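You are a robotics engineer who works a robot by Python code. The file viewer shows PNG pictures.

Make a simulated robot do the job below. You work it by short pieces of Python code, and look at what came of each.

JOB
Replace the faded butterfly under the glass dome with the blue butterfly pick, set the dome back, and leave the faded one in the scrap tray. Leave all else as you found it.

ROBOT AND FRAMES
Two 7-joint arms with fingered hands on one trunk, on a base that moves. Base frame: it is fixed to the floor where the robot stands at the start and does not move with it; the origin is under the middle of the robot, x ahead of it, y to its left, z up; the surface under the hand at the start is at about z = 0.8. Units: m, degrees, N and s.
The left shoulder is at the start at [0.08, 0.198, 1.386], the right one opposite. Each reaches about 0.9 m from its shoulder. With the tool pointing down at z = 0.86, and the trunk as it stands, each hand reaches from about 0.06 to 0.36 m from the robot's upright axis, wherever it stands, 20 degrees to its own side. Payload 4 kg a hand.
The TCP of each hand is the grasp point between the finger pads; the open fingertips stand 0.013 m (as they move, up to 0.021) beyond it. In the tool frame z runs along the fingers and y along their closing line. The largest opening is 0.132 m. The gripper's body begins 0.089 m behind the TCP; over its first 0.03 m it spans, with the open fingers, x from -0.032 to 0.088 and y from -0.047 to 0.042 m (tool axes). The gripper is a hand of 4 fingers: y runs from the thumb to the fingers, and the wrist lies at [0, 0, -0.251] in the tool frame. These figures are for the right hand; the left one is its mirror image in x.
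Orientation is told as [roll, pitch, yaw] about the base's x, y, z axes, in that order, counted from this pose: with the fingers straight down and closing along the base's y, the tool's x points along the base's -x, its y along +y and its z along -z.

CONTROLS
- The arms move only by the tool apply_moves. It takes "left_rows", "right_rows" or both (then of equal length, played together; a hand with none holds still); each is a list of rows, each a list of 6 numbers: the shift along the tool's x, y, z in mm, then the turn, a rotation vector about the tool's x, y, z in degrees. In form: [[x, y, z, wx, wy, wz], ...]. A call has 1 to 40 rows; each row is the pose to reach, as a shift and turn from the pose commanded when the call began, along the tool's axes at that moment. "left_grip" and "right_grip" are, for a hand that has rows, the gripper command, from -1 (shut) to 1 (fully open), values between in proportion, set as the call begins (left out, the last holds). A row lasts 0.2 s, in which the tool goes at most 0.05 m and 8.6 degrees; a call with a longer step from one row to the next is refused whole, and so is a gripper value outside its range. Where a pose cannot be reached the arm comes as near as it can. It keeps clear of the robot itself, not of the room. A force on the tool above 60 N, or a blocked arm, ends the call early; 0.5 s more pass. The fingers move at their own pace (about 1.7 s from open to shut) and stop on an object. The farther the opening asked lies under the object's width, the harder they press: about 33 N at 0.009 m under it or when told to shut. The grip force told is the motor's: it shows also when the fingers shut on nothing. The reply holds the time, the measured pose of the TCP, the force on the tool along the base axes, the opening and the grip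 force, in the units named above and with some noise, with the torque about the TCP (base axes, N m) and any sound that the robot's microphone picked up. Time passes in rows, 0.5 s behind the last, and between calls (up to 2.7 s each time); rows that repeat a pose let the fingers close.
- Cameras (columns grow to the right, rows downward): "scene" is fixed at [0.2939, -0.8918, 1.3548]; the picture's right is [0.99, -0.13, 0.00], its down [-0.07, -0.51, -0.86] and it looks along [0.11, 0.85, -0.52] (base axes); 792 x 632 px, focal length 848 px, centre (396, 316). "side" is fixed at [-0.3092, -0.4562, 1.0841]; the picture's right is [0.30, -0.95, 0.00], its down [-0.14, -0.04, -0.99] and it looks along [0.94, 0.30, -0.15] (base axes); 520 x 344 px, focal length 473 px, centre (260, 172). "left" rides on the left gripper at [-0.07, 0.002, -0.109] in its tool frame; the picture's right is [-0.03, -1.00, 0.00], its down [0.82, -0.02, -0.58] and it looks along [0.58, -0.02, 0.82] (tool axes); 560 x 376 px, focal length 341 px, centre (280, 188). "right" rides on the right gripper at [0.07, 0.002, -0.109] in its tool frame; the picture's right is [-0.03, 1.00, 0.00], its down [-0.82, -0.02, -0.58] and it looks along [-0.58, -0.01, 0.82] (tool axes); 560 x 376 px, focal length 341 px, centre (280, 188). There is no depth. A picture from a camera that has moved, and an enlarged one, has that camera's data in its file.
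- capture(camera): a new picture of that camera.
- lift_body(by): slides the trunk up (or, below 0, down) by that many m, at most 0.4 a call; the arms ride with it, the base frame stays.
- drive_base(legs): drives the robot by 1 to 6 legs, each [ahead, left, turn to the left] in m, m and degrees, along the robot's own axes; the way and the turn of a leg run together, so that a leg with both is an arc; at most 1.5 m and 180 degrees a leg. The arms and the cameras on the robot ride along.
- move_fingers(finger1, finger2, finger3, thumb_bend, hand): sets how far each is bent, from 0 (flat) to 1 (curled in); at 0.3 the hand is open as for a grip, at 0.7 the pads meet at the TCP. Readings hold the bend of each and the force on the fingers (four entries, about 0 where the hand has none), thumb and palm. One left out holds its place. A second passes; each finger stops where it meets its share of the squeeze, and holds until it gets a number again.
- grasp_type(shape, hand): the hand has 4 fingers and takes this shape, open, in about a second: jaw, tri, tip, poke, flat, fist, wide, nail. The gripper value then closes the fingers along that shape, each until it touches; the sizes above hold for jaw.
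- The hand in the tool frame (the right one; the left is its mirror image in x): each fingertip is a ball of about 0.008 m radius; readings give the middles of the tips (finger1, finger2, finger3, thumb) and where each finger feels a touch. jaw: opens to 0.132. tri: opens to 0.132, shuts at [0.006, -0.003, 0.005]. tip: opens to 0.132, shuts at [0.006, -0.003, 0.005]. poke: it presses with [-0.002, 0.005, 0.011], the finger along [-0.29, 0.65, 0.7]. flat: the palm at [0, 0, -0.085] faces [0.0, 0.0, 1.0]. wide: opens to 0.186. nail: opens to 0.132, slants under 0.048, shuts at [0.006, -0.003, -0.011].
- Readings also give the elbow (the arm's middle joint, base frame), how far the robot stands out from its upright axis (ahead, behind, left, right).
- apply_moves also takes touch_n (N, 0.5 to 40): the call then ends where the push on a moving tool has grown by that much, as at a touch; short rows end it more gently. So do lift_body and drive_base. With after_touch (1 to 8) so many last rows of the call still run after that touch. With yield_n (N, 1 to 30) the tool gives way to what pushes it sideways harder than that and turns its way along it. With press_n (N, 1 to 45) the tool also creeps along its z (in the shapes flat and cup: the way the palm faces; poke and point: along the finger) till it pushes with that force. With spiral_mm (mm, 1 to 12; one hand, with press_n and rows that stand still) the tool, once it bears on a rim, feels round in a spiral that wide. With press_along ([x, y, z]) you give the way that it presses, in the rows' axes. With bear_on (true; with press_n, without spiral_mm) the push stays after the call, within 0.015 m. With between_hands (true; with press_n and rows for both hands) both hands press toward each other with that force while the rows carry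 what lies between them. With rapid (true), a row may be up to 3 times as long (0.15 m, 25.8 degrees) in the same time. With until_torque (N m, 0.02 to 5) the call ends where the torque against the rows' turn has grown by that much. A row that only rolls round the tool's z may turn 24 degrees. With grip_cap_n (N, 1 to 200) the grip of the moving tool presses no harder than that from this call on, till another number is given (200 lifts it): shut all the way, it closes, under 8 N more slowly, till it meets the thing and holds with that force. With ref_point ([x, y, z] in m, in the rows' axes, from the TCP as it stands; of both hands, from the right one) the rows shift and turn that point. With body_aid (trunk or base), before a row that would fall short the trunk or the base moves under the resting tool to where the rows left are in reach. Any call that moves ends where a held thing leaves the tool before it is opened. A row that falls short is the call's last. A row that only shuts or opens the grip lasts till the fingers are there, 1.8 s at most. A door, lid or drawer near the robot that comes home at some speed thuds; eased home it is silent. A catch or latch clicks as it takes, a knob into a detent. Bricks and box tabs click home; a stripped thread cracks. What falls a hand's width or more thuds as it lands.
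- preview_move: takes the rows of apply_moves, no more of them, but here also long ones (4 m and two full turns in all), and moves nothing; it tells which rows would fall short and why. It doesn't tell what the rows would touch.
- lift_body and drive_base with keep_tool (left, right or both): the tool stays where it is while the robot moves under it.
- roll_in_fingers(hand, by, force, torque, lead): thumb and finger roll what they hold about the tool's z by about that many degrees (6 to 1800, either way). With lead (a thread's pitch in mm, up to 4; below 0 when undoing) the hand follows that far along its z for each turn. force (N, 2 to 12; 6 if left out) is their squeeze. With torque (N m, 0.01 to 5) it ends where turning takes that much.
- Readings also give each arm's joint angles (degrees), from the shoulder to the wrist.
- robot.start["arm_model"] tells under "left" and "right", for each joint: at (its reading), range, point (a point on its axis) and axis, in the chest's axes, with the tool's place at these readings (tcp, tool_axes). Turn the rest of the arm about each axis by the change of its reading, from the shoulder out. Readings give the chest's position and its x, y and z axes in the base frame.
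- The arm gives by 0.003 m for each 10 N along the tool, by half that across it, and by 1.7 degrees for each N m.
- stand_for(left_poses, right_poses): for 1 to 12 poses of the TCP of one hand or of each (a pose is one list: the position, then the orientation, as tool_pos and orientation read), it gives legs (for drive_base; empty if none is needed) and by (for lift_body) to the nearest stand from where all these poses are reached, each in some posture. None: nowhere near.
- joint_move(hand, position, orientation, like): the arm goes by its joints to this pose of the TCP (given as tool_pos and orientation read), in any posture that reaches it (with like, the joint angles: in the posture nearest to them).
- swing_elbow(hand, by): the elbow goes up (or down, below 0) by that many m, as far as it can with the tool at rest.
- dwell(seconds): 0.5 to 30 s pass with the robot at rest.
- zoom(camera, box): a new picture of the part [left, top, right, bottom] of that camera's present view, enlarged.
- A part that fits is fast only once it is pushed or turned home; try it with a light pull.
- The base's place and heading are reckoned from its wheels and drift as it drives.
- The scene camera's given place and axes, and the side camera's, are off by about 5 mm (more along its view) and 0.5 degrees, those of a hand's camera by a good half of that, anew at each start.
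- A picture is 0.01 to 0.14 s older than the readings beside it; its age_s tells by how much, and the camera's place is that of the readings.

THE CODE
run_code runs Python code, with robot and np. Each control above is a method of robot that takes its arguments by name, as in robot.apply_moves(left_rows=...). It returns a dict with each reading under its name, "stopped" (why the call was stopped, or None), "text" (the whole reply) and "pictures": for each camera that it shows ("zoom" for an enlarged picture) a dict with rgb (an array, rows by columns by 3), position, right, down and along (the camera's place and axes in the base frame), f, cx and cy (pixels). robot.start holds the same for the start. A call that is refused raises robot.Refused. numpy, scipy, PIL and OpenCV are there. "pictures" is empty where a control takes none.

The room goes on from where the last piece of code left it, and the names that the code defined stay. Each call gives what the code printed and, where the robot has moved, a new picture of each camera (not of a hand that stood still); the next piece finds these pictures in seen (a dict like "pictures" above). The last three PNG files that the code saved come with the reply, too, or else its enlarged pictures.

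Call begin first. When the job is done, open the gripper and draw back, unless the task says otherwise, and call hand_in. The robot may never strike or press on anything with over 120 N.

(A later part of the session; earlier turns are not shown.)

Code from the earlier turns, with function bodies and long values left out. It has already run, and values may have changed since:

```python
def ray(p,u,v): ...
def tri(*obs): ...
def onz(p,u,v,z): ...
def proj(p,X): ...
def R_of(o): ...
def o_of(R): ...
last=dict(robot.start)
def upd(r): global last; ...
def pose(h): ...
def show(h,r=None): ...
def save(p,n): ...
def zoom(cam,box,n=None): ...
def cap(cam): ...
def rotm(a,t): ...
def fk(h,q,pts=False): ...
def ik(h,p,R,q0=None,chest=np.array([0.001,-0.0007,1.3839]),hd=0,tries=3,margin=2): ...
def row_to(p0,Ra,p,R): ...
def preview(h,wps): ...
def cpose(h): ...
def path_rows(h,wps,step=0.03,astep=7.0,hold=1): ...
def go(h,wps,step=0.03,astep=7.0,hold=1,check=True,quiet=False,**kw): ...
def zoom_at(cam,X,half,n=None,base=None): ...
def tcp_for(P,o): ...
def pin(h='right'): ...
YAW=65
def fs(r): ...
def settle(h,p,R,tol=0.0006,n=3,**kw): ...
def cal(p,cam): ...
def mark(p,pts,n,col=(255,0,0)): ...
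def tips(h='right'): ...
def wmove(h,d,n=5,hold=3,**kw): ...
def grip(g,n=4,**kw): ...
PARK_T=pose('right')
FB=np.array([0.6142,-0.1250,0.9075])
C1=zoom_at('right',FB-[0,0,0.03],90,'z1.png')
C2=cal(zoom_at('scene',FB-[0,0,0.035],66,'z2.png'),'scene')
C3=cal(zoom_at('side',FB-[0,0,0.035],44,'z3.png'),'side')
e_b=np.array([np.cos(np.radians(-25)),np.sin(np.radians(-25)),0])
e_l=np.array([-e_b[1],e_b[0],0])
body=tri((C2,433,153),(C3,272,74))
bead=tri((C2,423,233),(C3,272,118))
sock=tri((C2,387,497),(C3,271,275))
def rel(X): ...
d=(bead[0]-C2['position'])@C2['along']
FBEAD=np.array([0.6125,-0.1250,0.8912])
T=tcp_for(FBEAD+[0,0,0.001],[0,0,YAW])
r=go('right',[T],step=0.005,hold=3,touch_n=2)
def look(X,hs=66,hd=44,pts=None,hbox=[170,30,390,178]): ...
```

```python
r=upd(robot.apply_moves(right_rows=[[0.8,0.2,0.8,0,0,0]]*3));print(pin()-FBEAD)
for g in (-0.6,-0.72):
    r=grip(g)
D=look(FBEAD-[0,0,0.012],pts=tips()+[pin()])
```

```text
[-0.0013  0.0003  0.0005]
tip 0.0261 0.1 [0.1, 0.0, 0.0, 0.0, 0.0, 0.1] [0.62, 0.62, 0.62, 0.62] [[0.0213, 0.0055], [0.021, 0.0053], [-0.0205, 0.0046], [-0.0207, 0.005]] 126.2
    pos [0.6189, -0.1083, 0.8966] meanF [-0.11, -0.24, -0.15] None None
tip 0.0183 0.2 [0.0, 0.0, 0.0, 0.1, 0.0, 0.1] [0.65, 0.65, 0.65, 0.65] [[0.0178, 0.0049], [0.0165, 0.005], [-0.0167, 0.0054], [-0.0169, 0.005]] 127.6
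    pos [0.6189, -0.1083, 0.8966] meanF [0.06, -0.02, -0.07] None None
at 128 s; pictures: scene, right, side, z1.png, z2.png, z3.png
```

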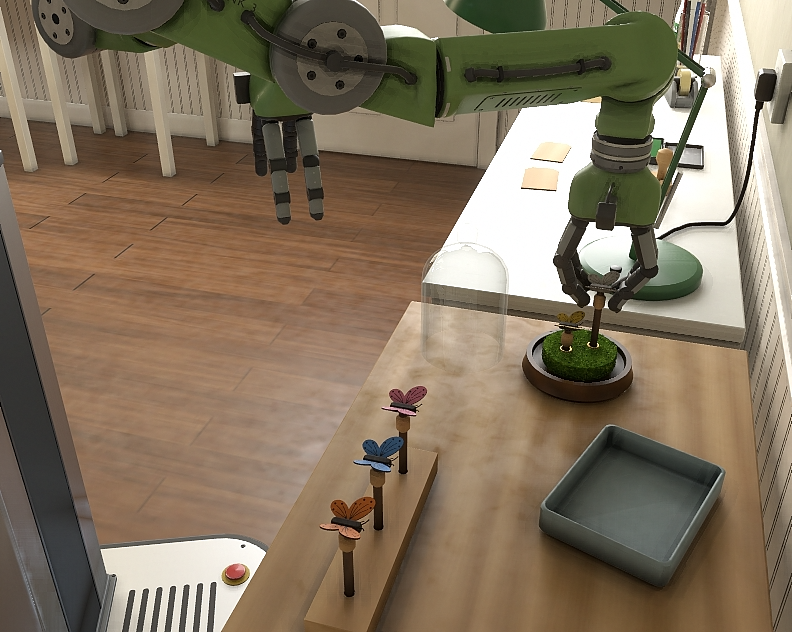

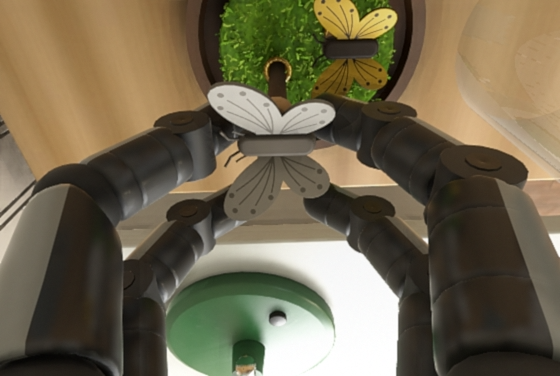

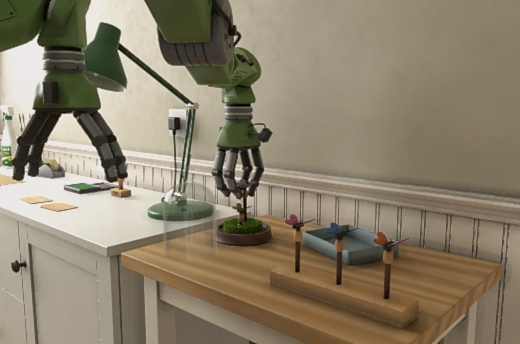

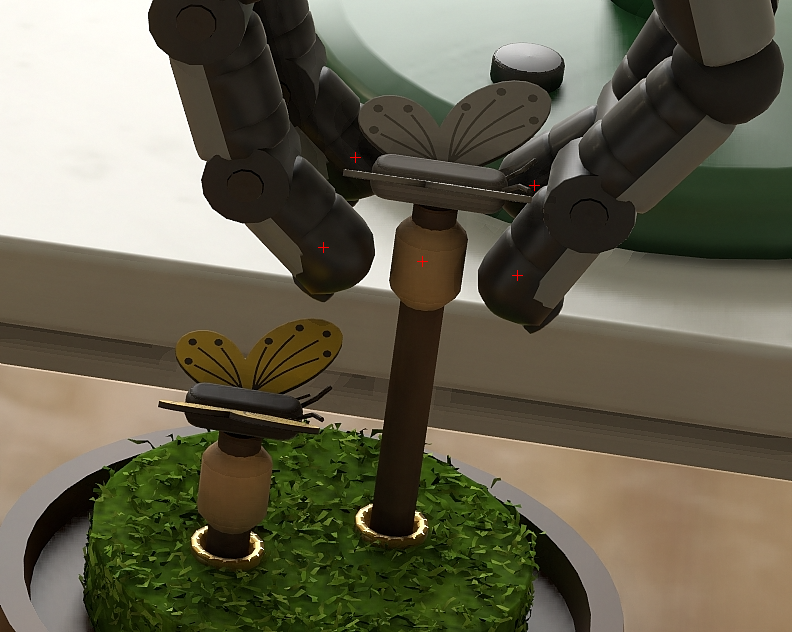

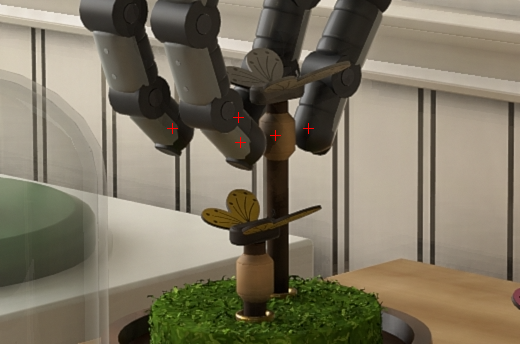

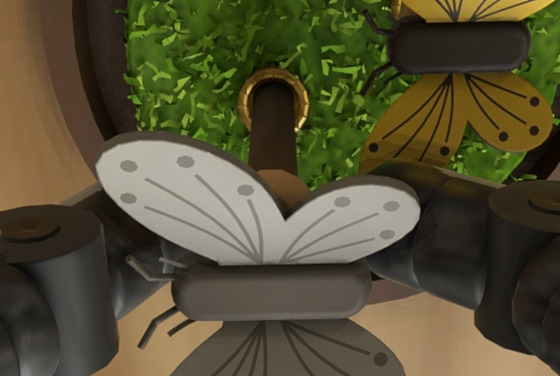

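```python
for g in (-0.8,-0.86,-1):
    r=grip(g)
    t=r['right_fingertips']
    if abs(t[0][1]+t[3][1])>0.004: print('asym');break
FT=pose('right')
D=look(FBEAD-[0,0,0.012],pts=[pin()]);Dfaded=D
```

```text
tip 0.0134 1.6 [1.4, 0.1, 0.0, 0.1, 1.5, 0.1] [0.67, 0.69, 0.69, 0.66] [[0.0133, 0.0041], [0.0104, 0.0023], [-0.0098, 0.0031], [-0.0136, 0.0045]] 129.1
    pos [0.619, -0.1085, 0.8966] meanF [0.05, -0.1, -0.11] [[0.0175, 0.0059, 0.0036], None, None, [0.0177, -0.0083, 0.0008]] None
tip 0.0095 3.8 [4.4, 0.1, 0.0, 0.0, 5.2, 0.1] [0.68, 0.71, 0.71, 0.67] [[0.0113, 0.0052], [0.0065, 0.0028], [-0.0068, 0.0031], [-0.0136, 0.0045]] 130.6
    pos [0.619, -0.1086, 0.897] meanF [0.26, -0.71, 0.04] [[0.0178, 0.0055, 0.0056], None, None, [0.0179, -0.0077, 0.0016]] None
tip 0.0099 9.6 [9.0, 0.1, 0.0, 0.0, 9.7, 0.1] [0.68, 0.72, 0.72, 0.67] [[0.0121, 0.0046], [0.006, 0.002], [-0.0058, 0.0017], [-0.0118, 0.0053]] 131.6
    pos [0.6189, -0.1086, 0.8966] meanF [0.04, -0.88, 0.33] [[0.0177, 0.0065, 0.0041], None, None, [0.018, -0.0075, 0.0019]] None
at 132 s; pictures: scene, right, side, z1.png, z2.png, z3.png
```

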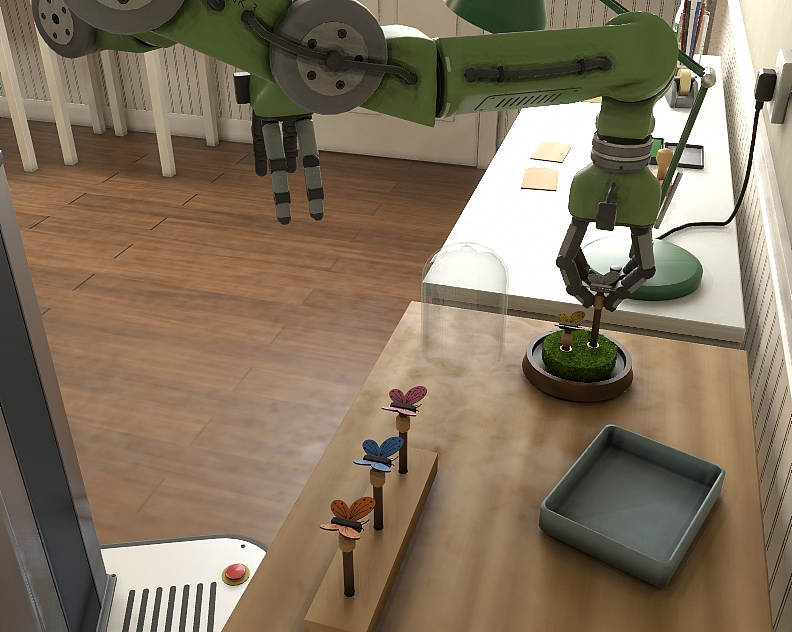

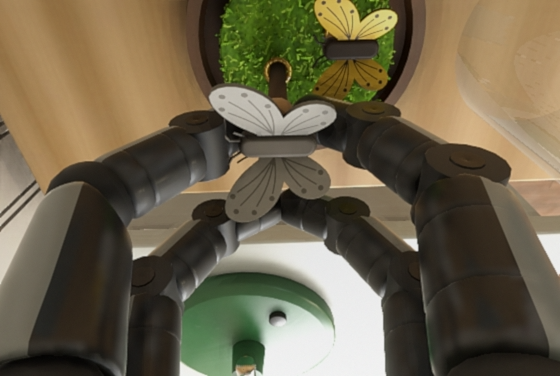

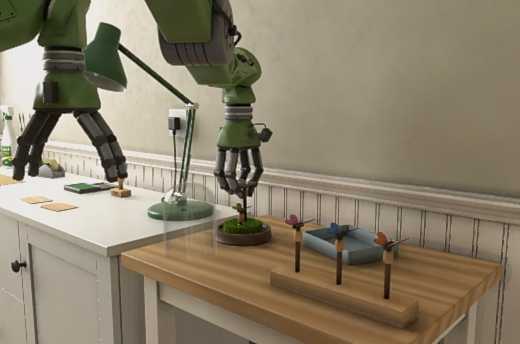

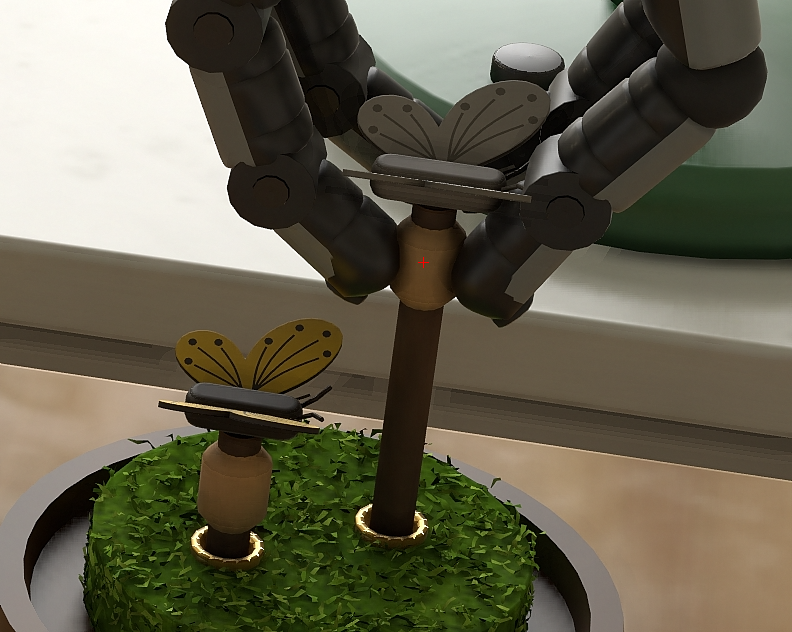

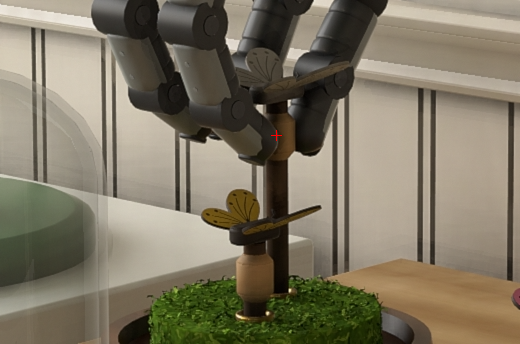

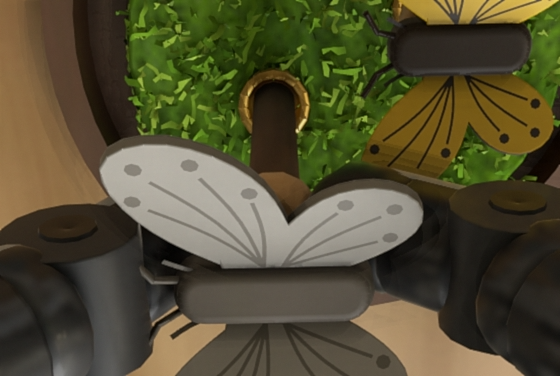

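```python
r=wmove('right',[0,0,0.008],n=6,hold=4,touch_n=4);fs(r)
a=cal(zoom_at('scene',FBEAD-[0,0,0.025],75,'z1.png'),'scene')
if r['stopped'] is None and r['right_mean force'][2]>-2:
    r=wmove('right',[0,0,0.024],n=12,hold=4,touch_n=4);fs(r)
D1=cal(zoom_at('scene',FBEAD-[0,0,0.012],75,'z2.png'),'scene')
D2=cal(zoom_at('side',FBEAD-[0,0,0.005],50,'z3.png'),'side')
```

```text
right pos [0.6205, -0.1084, 0.9053] ori [0.2, 0.0, 65.0] F [-1.3, 0.9, -0.1] T [0.07, 0.02, 0.0] w 0.0101 gf 9.9 stop None
   mean [-0.16, 0.31, -0.16]
tip 0.0101 9.9 [9.4, 0.0, 0.0, 0.1, 8.9, 0.0] [0.68, 0.72, 0.72, 0.67] [[0.0121, 0.0046], [0.006, 0.002], [-0.0058, 0.0017], [-0.0118, 0.0053]] 133.8
right pos [0.6199, -0.1086, 0.9294] ori [-0.3, 0.3, 65.0] F [0.5, 0.0, -0.4] T [-0.02, 0.0, 0.0] w 0.0102 gf 10.5 stop None
   mean [-0.11, -0.03, -0.04]
tip 0.0102 10.5 [8.9, 0.1, 0.0, 0.1, 9.0, 0.0] [0.68, 0.72, 0.72, 0.67] [[0.0121, 0.0046], [0.006, 0.002], [-0.0058, 0.0017], [-0.0118, 0.0053]] 137.2
at 137 s; pictures: scene, right, side, z1.png, z2.png, z3.png
```

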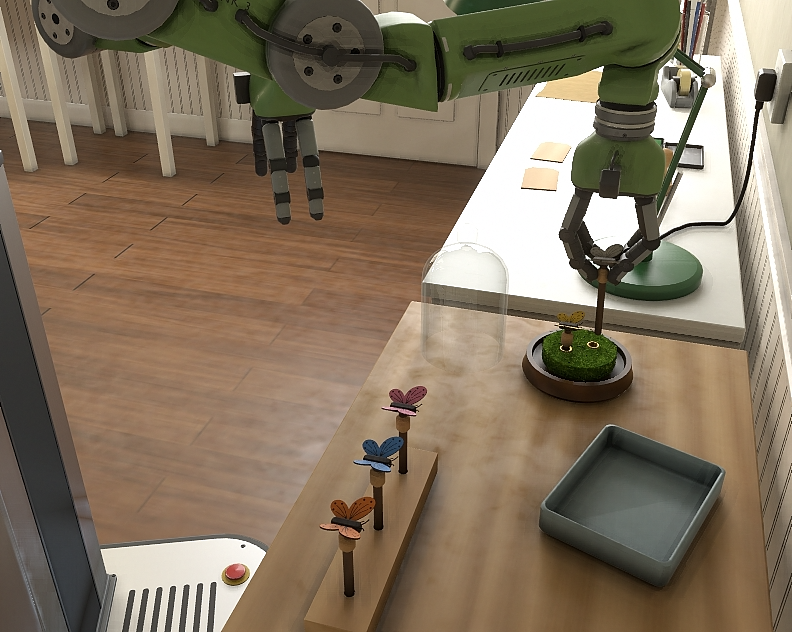

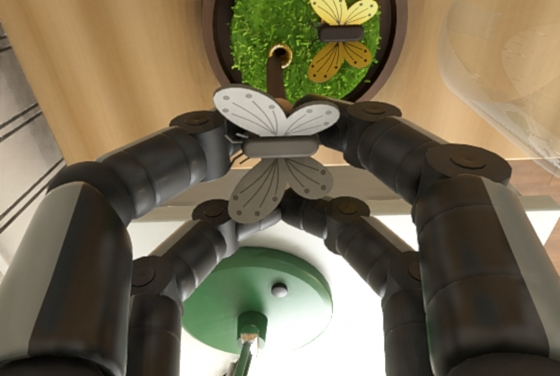

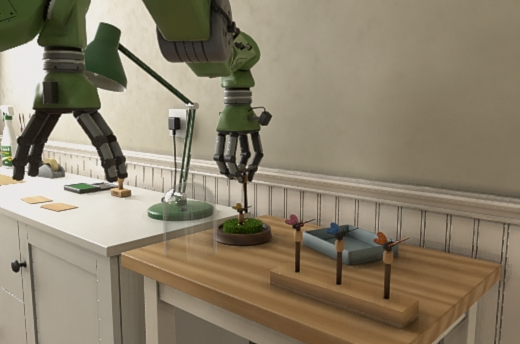

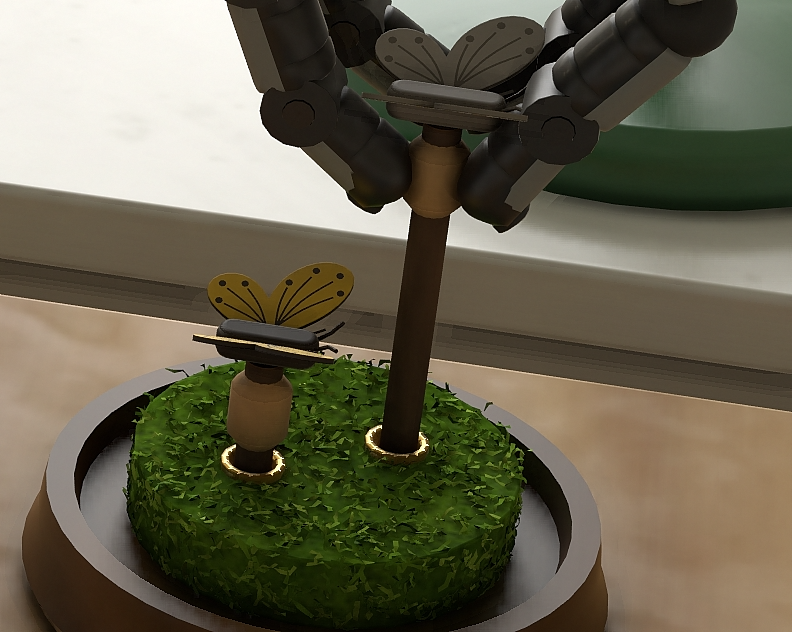

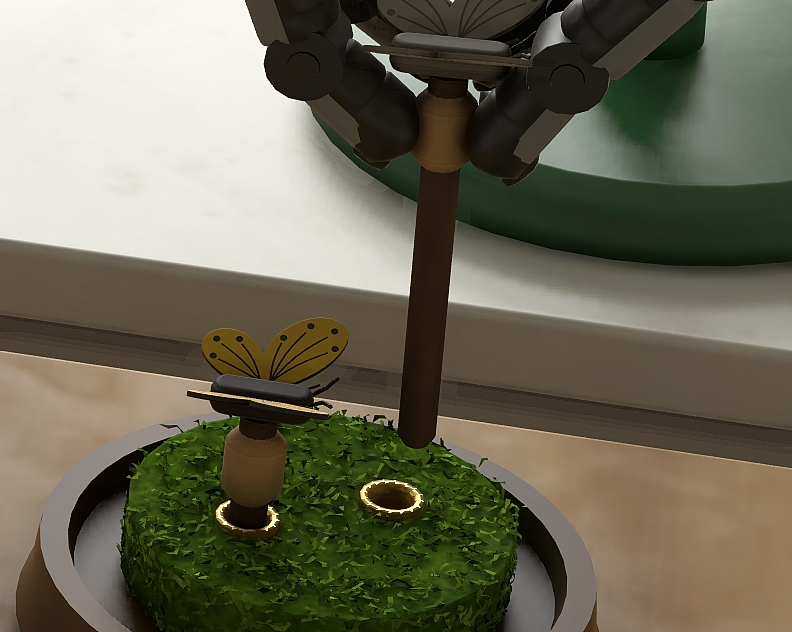

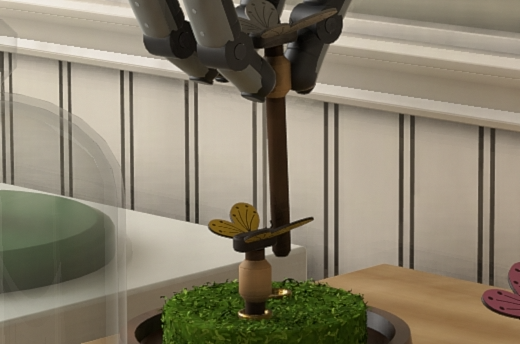

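```python
end=tri((D1,417,440),(D2,283,252));s2=tri((D1,392,499),(D2,277,292));b2=tri((D1,443,130),(D2,278,76))
print(end,s2,b2,pin(),np.linalg.norm(end[0]-b2[0]),sep='\n')
p,R=pose('right');print('end in tool',R.T@(end[0]-p),'bead in tool',R.T@(b2[0]-p))
END_T=R.T@(end[0]-p)
r=go('right',[(p+[0,0,0.06],R),([0.575,-0.30,1.0],R_of([0,0,50]))],step=0.012,hold=2);fs(r)
E1=cal(zoom('scene',[520,410,745,590],'z1.png'),'scene')
E2=cal(zoom('side',[290,200,410,280],'z2.png'),'side')
```

```text
(array([ 0.6149, -0.1272,  0.8509]), array([0., 0.]))
(array([ 0.612 , -0.1254,  0.8349]), array([0.0002, 0.0002]))
(array([ 0.6114, -0.1265,  0.9246]), array([0.0003, 0.0003]))
[ 0.6123 -0.1249  0.9245]
0.07373615818198408
end in tool [ 0.0186 -0.0029  0.0786] bead in tool [0.0198 0.0002 0.0049]
right pos [0.5733, -0.3009, 0.9983] ori [0.1, 0.0, 49.8] F [-0.3, 1.0, 0.1] T [-0.01, 0.02, 0.01] w 0.0102 gf 10.7 stop None
   err mm [-1.7 -0.9 -1.7] deg 0.22 sound None
tip 0.0102 10.7 [8.9, 0.1, 0.0, 0.0, 8.9, 0.0] [0.68, 0.72, 0.72, 0.67] [[0.0121, 0.0046], [0.006, 0.002], [-0.0058, 0.0017], [-0.0122, 0.003]] 142.5
at 142 s; pictures: scene, right, side, z1.png, z2.png
```

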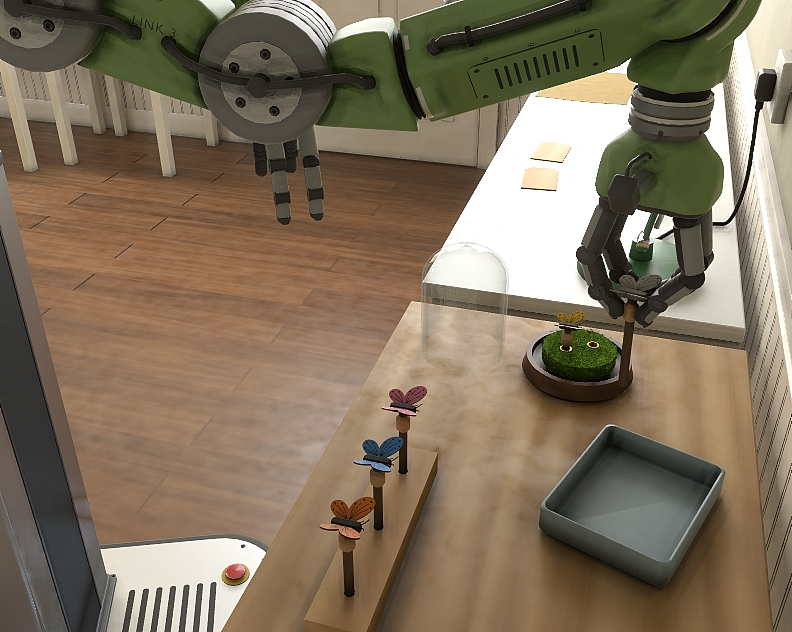

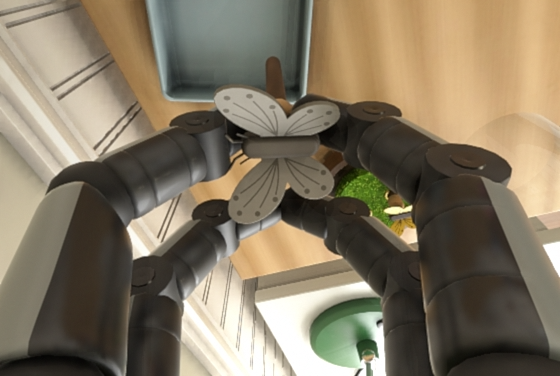

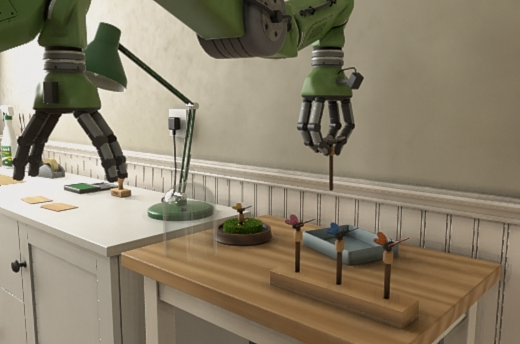

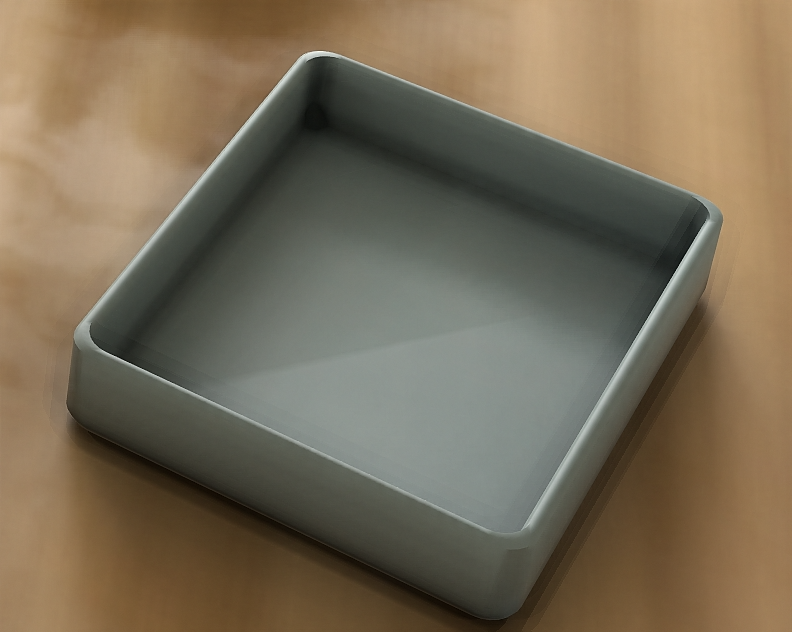

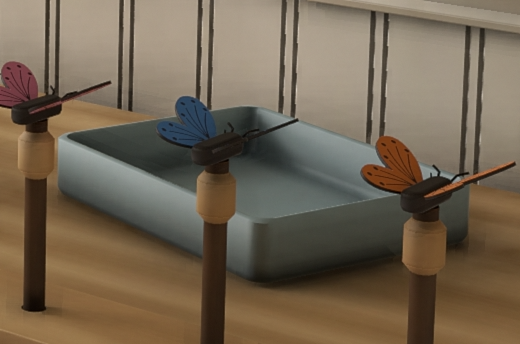

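```python
for n,o1,o2 in (('b',(315,53),(64,135)),('c',(716,205),(250,107)),('a',(80,335),(258,221))): print(n,tri((E1,)+o1,(E2,)+o2))
zt=0.828
cs=[onz(E1,*o,zt) for o in ((80,335),(315,53),(716,205),(515,542))];TC=np.mean(cs,0);print(np.array(cs),TC)
ax=(cs[1]-cs[0]+cs[2]-cs[3])/2;print(np.linalg.norm(ax),np.degrees(np.arctan2(ax[1],ax[0])),np.linalg.norm(cs[2]-cs[1]));ax/=np.linalg.norm(ax)
TY=np.degrees(np.arctan2(ax[1],ax[0]))
RT=R_of([0,-52,TY])
END_T=np.array([0.018,-0.003,0.0786])
endp=TC+ax*0.044;endp[2]=0.805
TT=(endp-RT@END_T,RT);print(TT[0],'wrist',TT[0]+RT@[0,0,-0.251],'cam',TT[0]+RT@[0.095,0,-0.109])
r=go('right',[(TT[0]+[0,0,0.09],RT)],step=0.012,astep=4,hold=2)
if r: fs(r);print(r['right_elbow'],r['right_joint angles'])
```

```text
b (array([ 0.5847, -0.2597,  0.829 ]), array([0.0004, 0.0004]))
c (array([ 0.6689, -0.3338,  0.8273]), array([0.0009, 0.0009]))
a (array([ 0.4886, -0.3606,  0.828 ]), array([0.001, 0.001]))
[[ 0.489  -0.3592  0.828 ]
 [ 0.5855 -0.2578  0.828 ]
 [ 0.6689 -0.3333  0.828 ]
 [ 0.5703 -0.4378  0.828 ]] [ 0.5784 -0.347   0.828 ]
0.14185525552055553 46.56369659032783 0.11251404157547375
[ 0.5715 -0.3499  0.8676] wrist [ 0.4355 -0.4936  1.0221] cam [ 0.4723 -0.4548  0.8598]
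NOT MOVED: right hand would fall short: row 9, 10, 11, 12, 13, 14, 15, 16 (row 9: joint 5 at its end (1 is at the shoulder); short by 0.005 m and 4.0 degrees; another posture of the arm reaches the last pose; with body_aid the robot looks for a place from which the rows are in reach)
right fingertips at the last pose, as now bent (base frame): [[0.558, -0.346, 0.942], [0.577, -0.336, 0.971], [0.585, -0.344, 0.971], [0.575, -0.363, 0.941]]
at 142 s; pictures: scene, side
```

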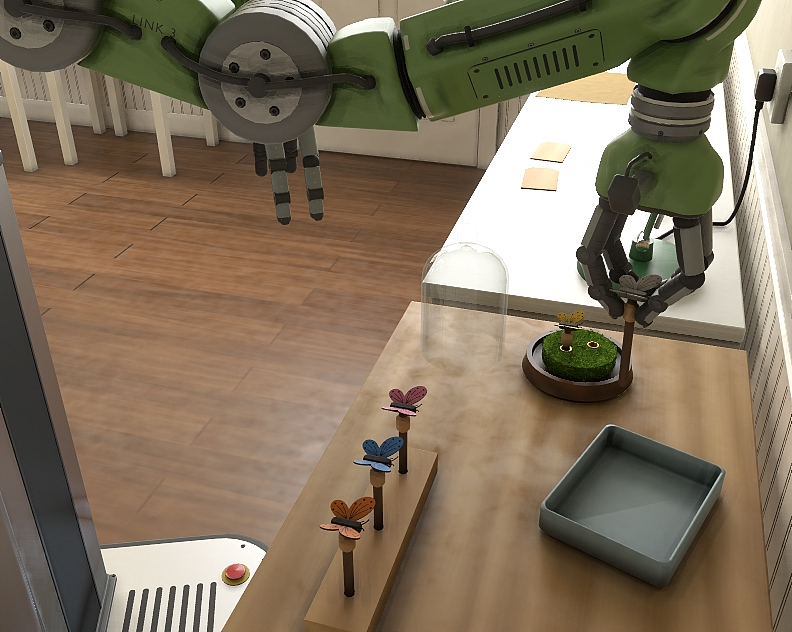

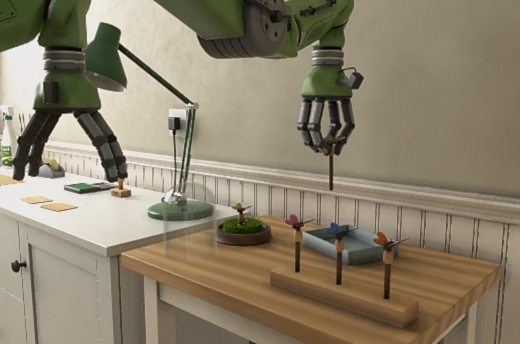

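```python
def prev(h,wps,step=0.012,astep=4):
    rows,_,_=path_rows(h,wps,step,astep,0);return robot.preview_move(**{h+'_rows':rows})['text'].split('\n')[0]
for yaw in (8,20,30):
  for pit in (-52,-45):
    a_=np.array([np.cos(np.radians(yaw)),np.sin(np.radians(yaw)),0])
    RT=R_of([0,pit,yaw]);endp=TC+a_*0.042;endp[2]=0.805
    TT=(endp-RT@END_T,RT)
    e,q=ik('right',*TT,q0=last['right_joint angles'],chest=np.array(last['chest position']),tries=1)
    print(yaw,pit,prev('right',[(TT[0]+[0,0,0.09],RT),TT])[:130],round(e,1),np.round(q),fk('right',q,True)[3]+last['chest position'])
```

```text
8 -52 right hand would fall short: row 11, 12, 13, 14, 15, 16, 17, 18, 19, 20, 21, 22, 23, 24, 25 (row 11: joint 5 at its end (1 is at t 102.8 [ 11.   3. -12. 103. 162.  56.  65.] [ 0.0993 -0.2     1.0681]
8 -45 right hand would fall short: row 12, 13, 14, 15, 16, 17, 18, 19, 20, 21, 22, 23, 24 (row 12: joint 5 at its end (1 is at the shoul 82.5 [ 15.  10. -12. 103. 162.  75.  50.] [ 0.1356 -0.2112  1.0724]
20 -52 right hand would fall short: row 10, 11, 12, 13, 14, 15, 16, 17, 18, 19, 20, 21, 22, 23 (row 10: joint 5 at its end (1 is at the s 139.7 [ 15.   9. -12. 106. 162.  82.  38.] [ 0.1346 -0.2111  1.0722]
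20 -45 right hand would fall short: row 10, 11, 12, 13, 14, 15, 16, 17, 18, 19, 20, 21, 22 (row 10: joint 5 at its end (1 is at the shoul 109.1 [ 19.  15. -12. 103. 162.  93.  27.] [ 0.1632 -0.2248  1.0791]
30 -52 right hand would fall short: row 9, 10, 11, 12, 13, 14, 15, 16, 17, 18, 19, 20, 21, 22 (row 9: joint 5 at its end (1 is at the sho 155.3 [ 25.  19. -12. 103. 162. 111.   4.] [ 0.1795 -0.2426  1.0857]
30 -45 right hand would fall short: row 9, 10, 11, 12, 13, 14, 15, 16, 17, 18, 19, 20, 21 (row 9: joint 5 at its end (1 is at the shoulde 120.8 [ 24.  20. -12. 100. 162. 110.   5.] [ 0.189  -0.2453  1.0892]
at 142 s; pictures: scene, side
```

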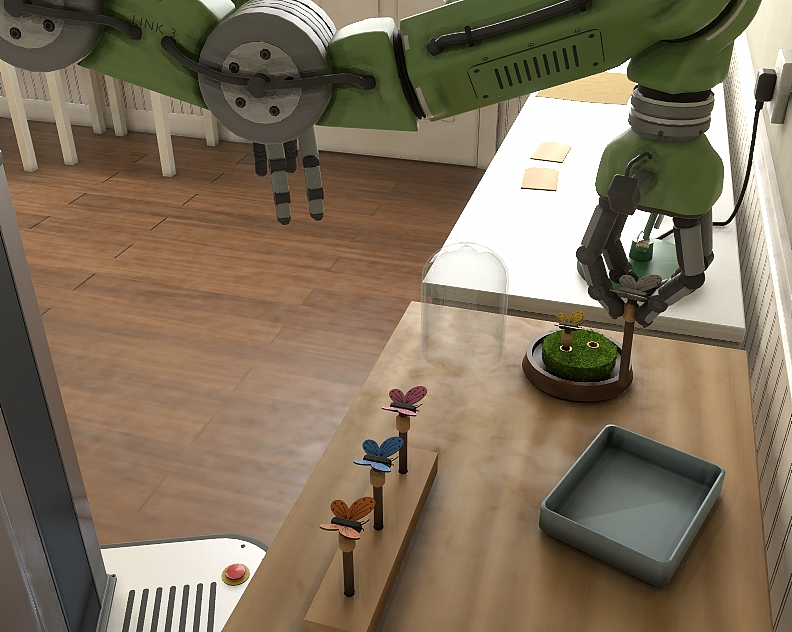

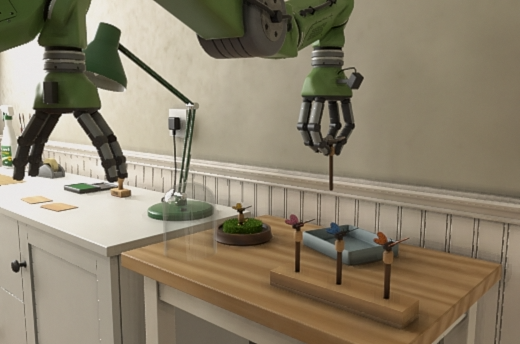

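```python
for yaw in (-5,-20,-43,-70,-90):
  for pit in (-50,-35):
    a_=np.array([np.cos(np.radians(yaw)),np.sin(np.radians(yaw)),0])
    RT=R_of([0,pit,yaw]);endp=TC+a_*0.042;endp[2]=0.805
    TT=(endp-RT@END_T,RT)
    e,q=ik('right',*TT,q0=last['right_joint angles'],chest=np.array(last['chest position']),tries=1)
    print(yaw,pit,prev('right',[([0.575,-0.32,0.99],R_of([0,0,yaw])),(TT[0]+[0,0,0.09],RT),TT],step=0.03,astep=8)[:130],round(e,1),np.round(q),fk('right',q,True)[3]+last['chest position'])
```

```text
-5 -50 right hand would fall short: row 13, 14, 15, 16, 17 (row 13: joint 5 at its end (1 is at the shoulder); short by 0.003 m and 4.0 d 53.1 [ 13.   3. -12. 101. 162.  51.  75.] [ 0.0988 -0.2004  1.0681]
-5 -35 right hand would fall short: row 15 (row 15: joint 3, 5 at its end (1 is at the shoulder); short by 0.032 m and 1.0 degrees; anoth 19.5 [ 18.  15. -12.  97. 162.  79.  55.] [ 0.1626 -0.2224  1.0787]
-20 -50 every row is in reach 0.0 [ 14. -15.  23.  78. 162.  43.  88.] [ 0.0992 -0.201   1.0843]
-20 -35 every row is in reach 0.0 [ 15.  -1.  19.  78. 157.  72.  75.] [ 0.1587 -0.2177  1.09  ]
-43 -50 every row is in reach 0.0 [  2.  -6.  18.  75. 124.  61. 130.] [ 0.1324 -0.1981  1.0837]
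-43 -35 every row is in reach 0.0 [  8.  -0.  24.  70. 137.  78. 107.] [ 0.1798 -0.2106  1.0999]
-70 -50 every row is in reach 0.0 [ -5.  11.  14.  57. 104.  88. 150.] [ 0.2163 -0.1845  1.1059]
-70 -35 every row is in reach 0.0 [  3.  12.  19.  60. 120.  93. 132.] [ 0.2307 -0.2046  1.1165]
-90 -50 every row is in reach 0.0 [ -6.  34.   3.  37.  99. 100. 166.] [ 0.3012 -0.1749  1.1539]
-90 -35 every row is in reach 0.0 [  2.  24.  13.  49. 113. 103. 148.] [ 0.2796 -0.2035  1.142 ]
at 142 s; pictures: scene, side
```

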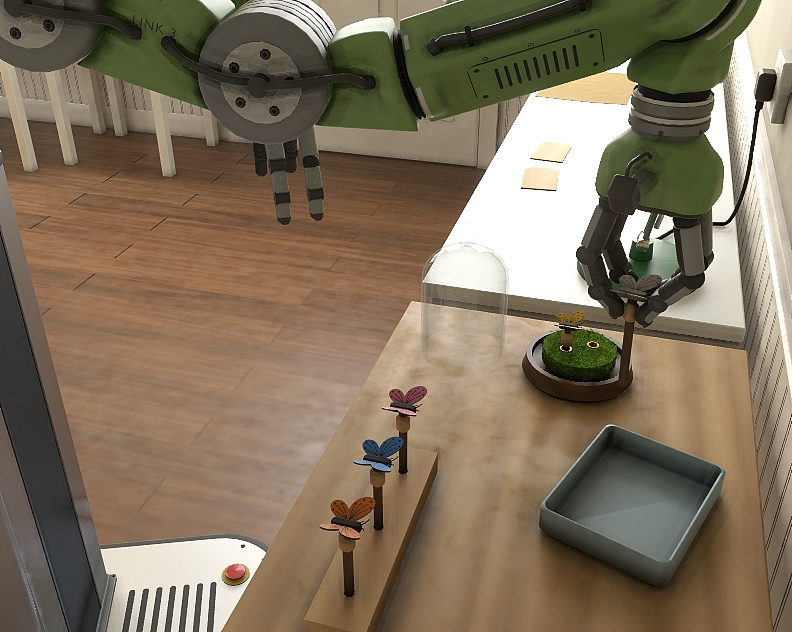

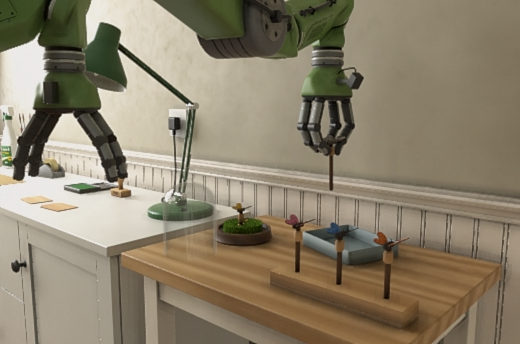

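```python
yaw=-85;a_=np.array([np.cos(np.radians(yaw)),np.sin(np.radians(yaw)),0])
RT=R_of([0,-48,yaw]);endp=TC+a_*0.054;endp[2]=0.805
TT=(endp-RT@END_T,RT)
r=go('right',[([0.575,-0.32,0.99],R_of([0,0,yaw]))],astep=5,hold=1)
r=go('right',[(TT[0]+[0,0,0.06],RT)],step=0.01,astep=3,hold=3)
if r: fs(r);print(r['right_elbow'],r['right_joint angles'])
E1=cal(zoom('scene',[490,290,790,590],'z1.png'),'scene')
E2=cal(zoom('side',[220,130,420,280],'z2.png'),'side')
```

```text
right pos [0.5756, -0.3193, 0.9906] ori [0.0, 0.3, -84.9] F [-1.0, -0.5, 0.2] T [0.02, -0.02, 0.0] w 0.0101 gf 10.0 stop None
   err mm [0.6 0.7 0.6] deg 0.32 sound None
right pos [0.5814, -0.3551, 0.9308] ori [-0.1, -48.2, -84.7] F [0.2, -0.1, 0.2] T [0.01, 0.01, 0.03] w 0.01 gf 9.9 stop None
   err mm [-0.7 -0.7 -0.2] deg 0.31 sound None
tip 0.01 9.9 [8.8, 0.0, 0.1, 0.0, 9.0, 0.1] [0.68, 0.72, 0.72, 0.67] [[0.0121, 0.0046], [0.006, 0.002], [-0.0058, 0.0017], [-0.0115, 0.0044]] 153.7
[0.2573, -0.187, 1.1274] [-3.5, 22.9, 6.1, 63.4, 96.2, 110.1, 141.5]
at 154 s; pictures: scene, right, side, z1.png, z2.png
```

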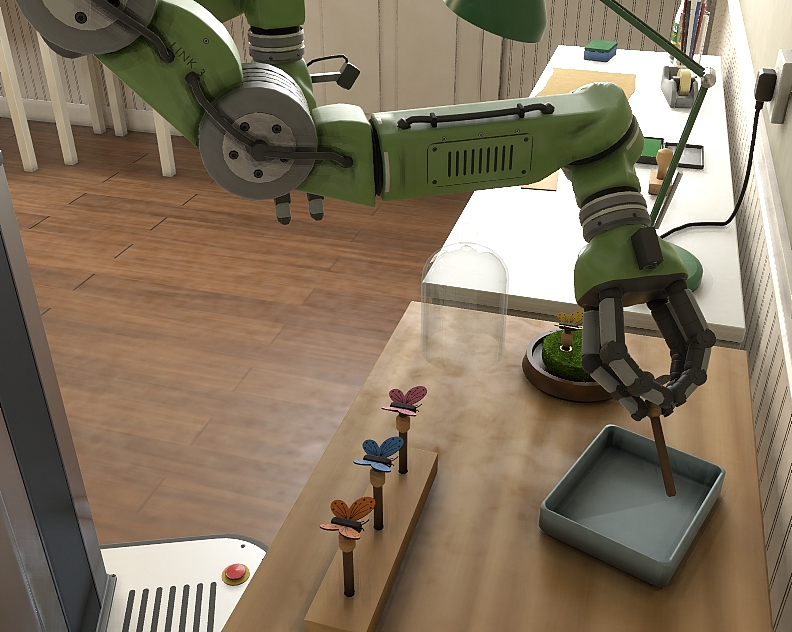

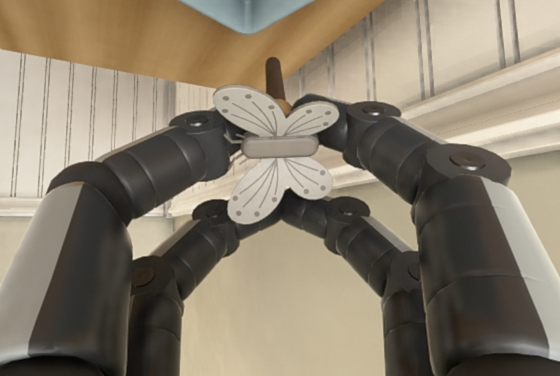

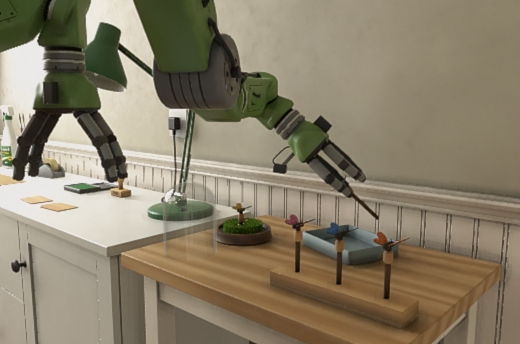

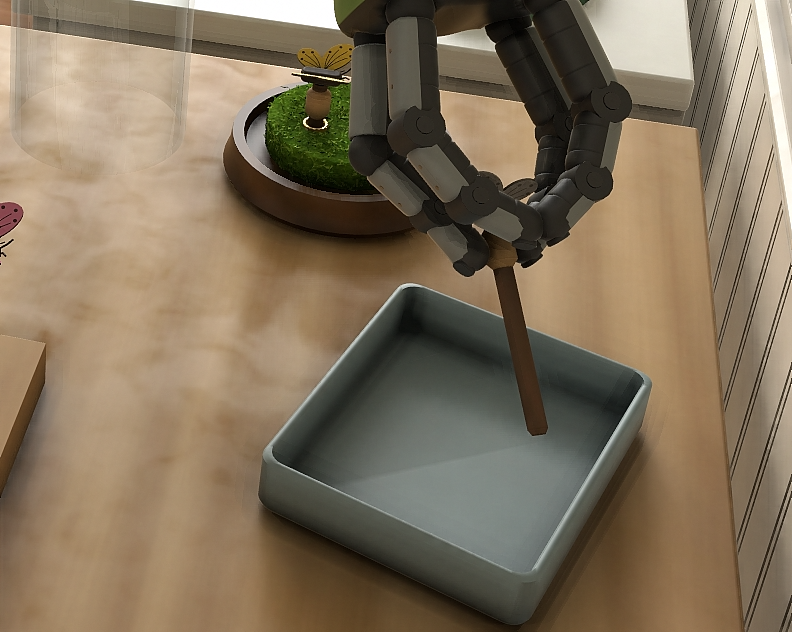

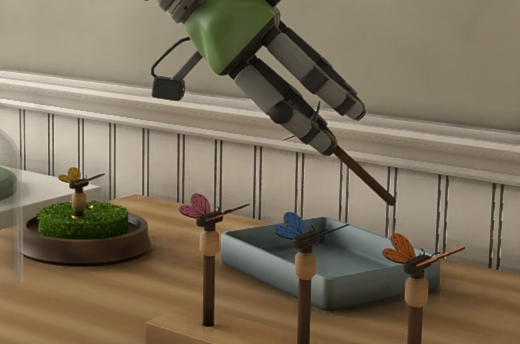

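```python
e=tri((E1,538,432),(E2,393,202));print(e,endp)
d=endp-e[0];d[2]=-(e[0][2]-0.812);print(d)
r=wmove('right',d,n=10,hold=1,touch_n=2)
if r['stopped'] is None:
    r=wmove('right',[0,0,-0.010],n=10,hold=3,touch_n=1.5);print(r['stopped'])
fs(r)
E1=cal(zoom('scene',[490,330,790,600],'z1.png'),'scene')
E2=cal(zoom('side',[220,150,420,280],'z2.png'),'side')
```

```text
(array([ 0.5832, -0.4009,  0.8671]), array([0.0003, 0.0003])) [ 0.5831 -0.4008  0.805 ]
[-0.0001  0.0001 -0.0551]
right pos [0.5822, -0.3535, 0.8771] ori [-0.1, -48.2, -84.7] F [-0.6, 0.5, 0.1] T [0.0, 0.02, -0.01] w 0.01 gf 9.9 stop None
   mean None
right pos [0.5821, -0.3531, 0.8664] ori [-0.2, -48.4, -84.5] F [-0.6, 0.5, 0.4] T [0.0, 0.0, 0.01] w 0.01 gf 9.9 stop None
   mean [0.38, 0.19, 0.36]
None
tip 0.01 9.9 [8.7, 0.0, 0.0, 0.1, 8.8, 0.0] [0.68, 0.72, 0.72, 0.67] [[0.0121, 0.0046], [0.006, 0.002], [-0.0058, 0.0017], [-0.0115, 0.0049]] 159.7
at 160 s; pictures: scene, right, side, z1.png, z2.png
```

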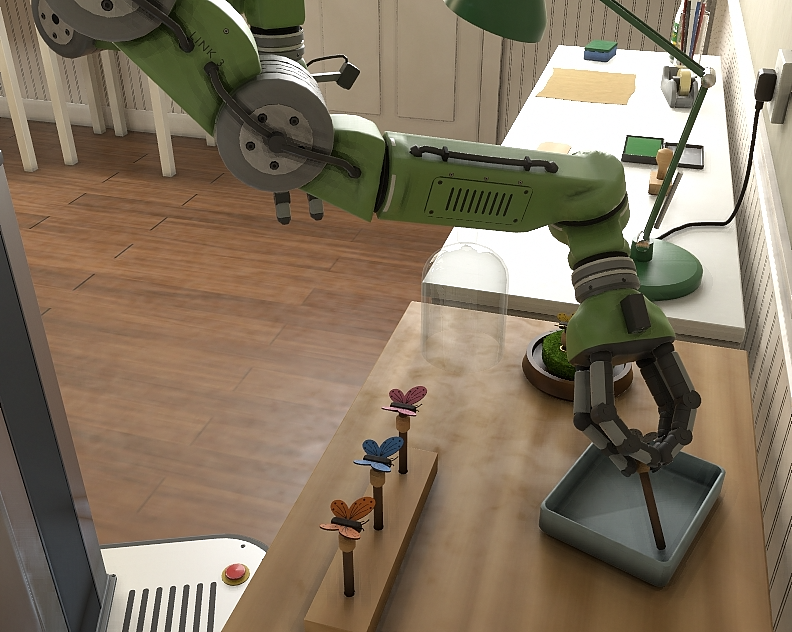

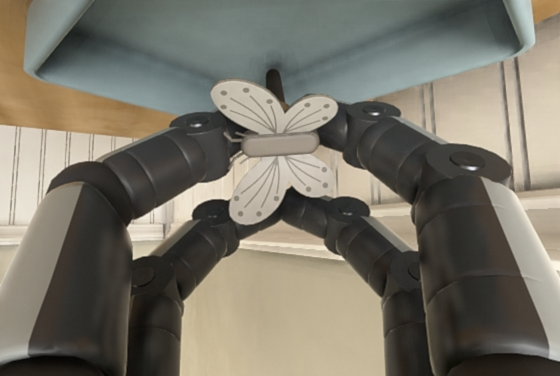

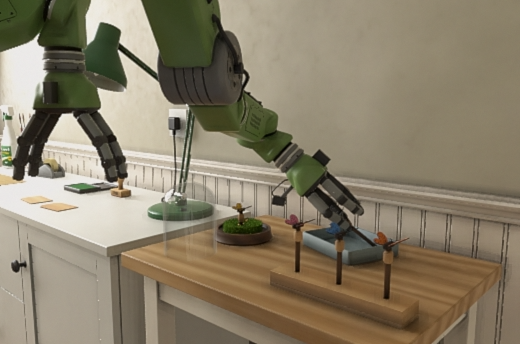

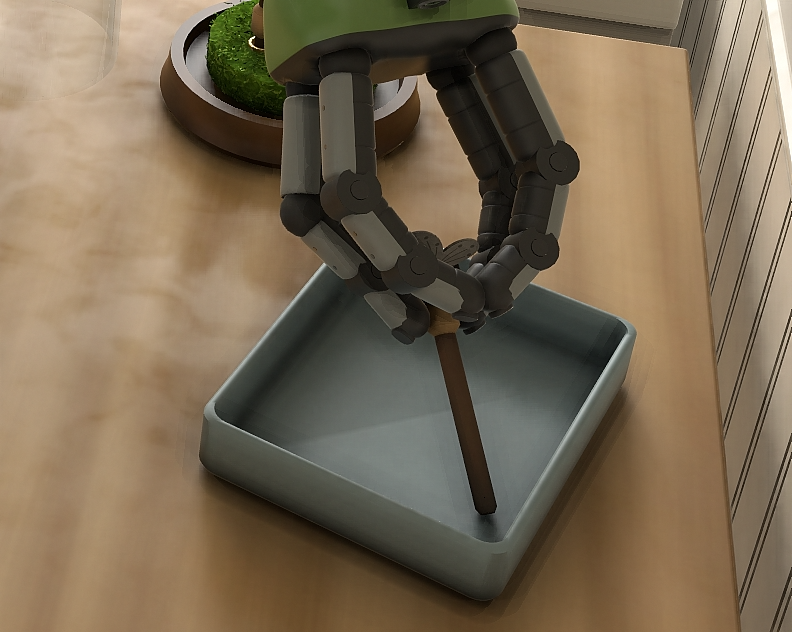

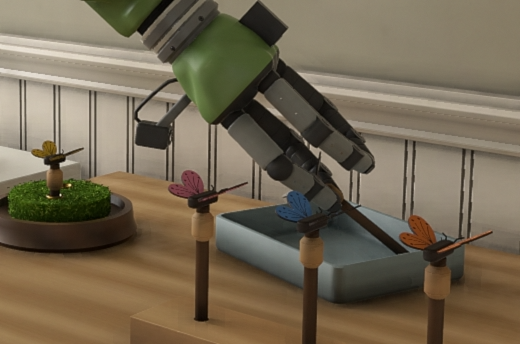

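```python
r=wmove('right',-a_*0.010+[0,0,-0.014],n=10,hold=2,touch_n=2.5);print(r['stopped'])
r=grip(-0.3,n=6);print(r['text'].split('\n')[0],[k for k in r if 'sound' in k or 'hear' in k])
zoom('scene',[490,330,790,600],'z1.png')
p,R=pose('right')
r=go('right',[(p+[0,0,0.09],R)],step=0.01,hold=1,touch_n=3)
zoom('scene',[520,410,745,590],'z2.png');
```

```text
right pos [0.5819, -0.3452, 0.8537] ori [-0.2, -48.4, -84.5] F [-0.2, -0.2, 1.0] T [-0.05, 0.0, 0.0] w 0.01 gf 9.7 stop None
   mean [0.17, 0.09, 0.35]
None
tip 0.0463 0.0 [0.0, 0.1, 0.0, 0.1, 0.0, 0.0] [0.57, 0.56, 0.56, 0.56] [[0.0298, 0.0054], [0.0303, 0.005], [-0.0308, 0.005], [-0.0313, 0.0053]] 164.7
    pos [0.5819, -0.3453, 0.8535] meanF [-0.11, -0.08, -0.06] None None
clock: 164.7 []
right pos [0.5812, -0.3426, 0.9428] ori [-0.2, -48.2, -84.6] F [1.0, -0.2, -1.2] T [-0.02, 0.03, 0.02] w 0.0463 gf 0.2 stop None
   err mm [-0.7  2.7 -0.7] deg 0.14 sound None
at 169 s; pictures: scene, right, side, z1.png, z2.png
```

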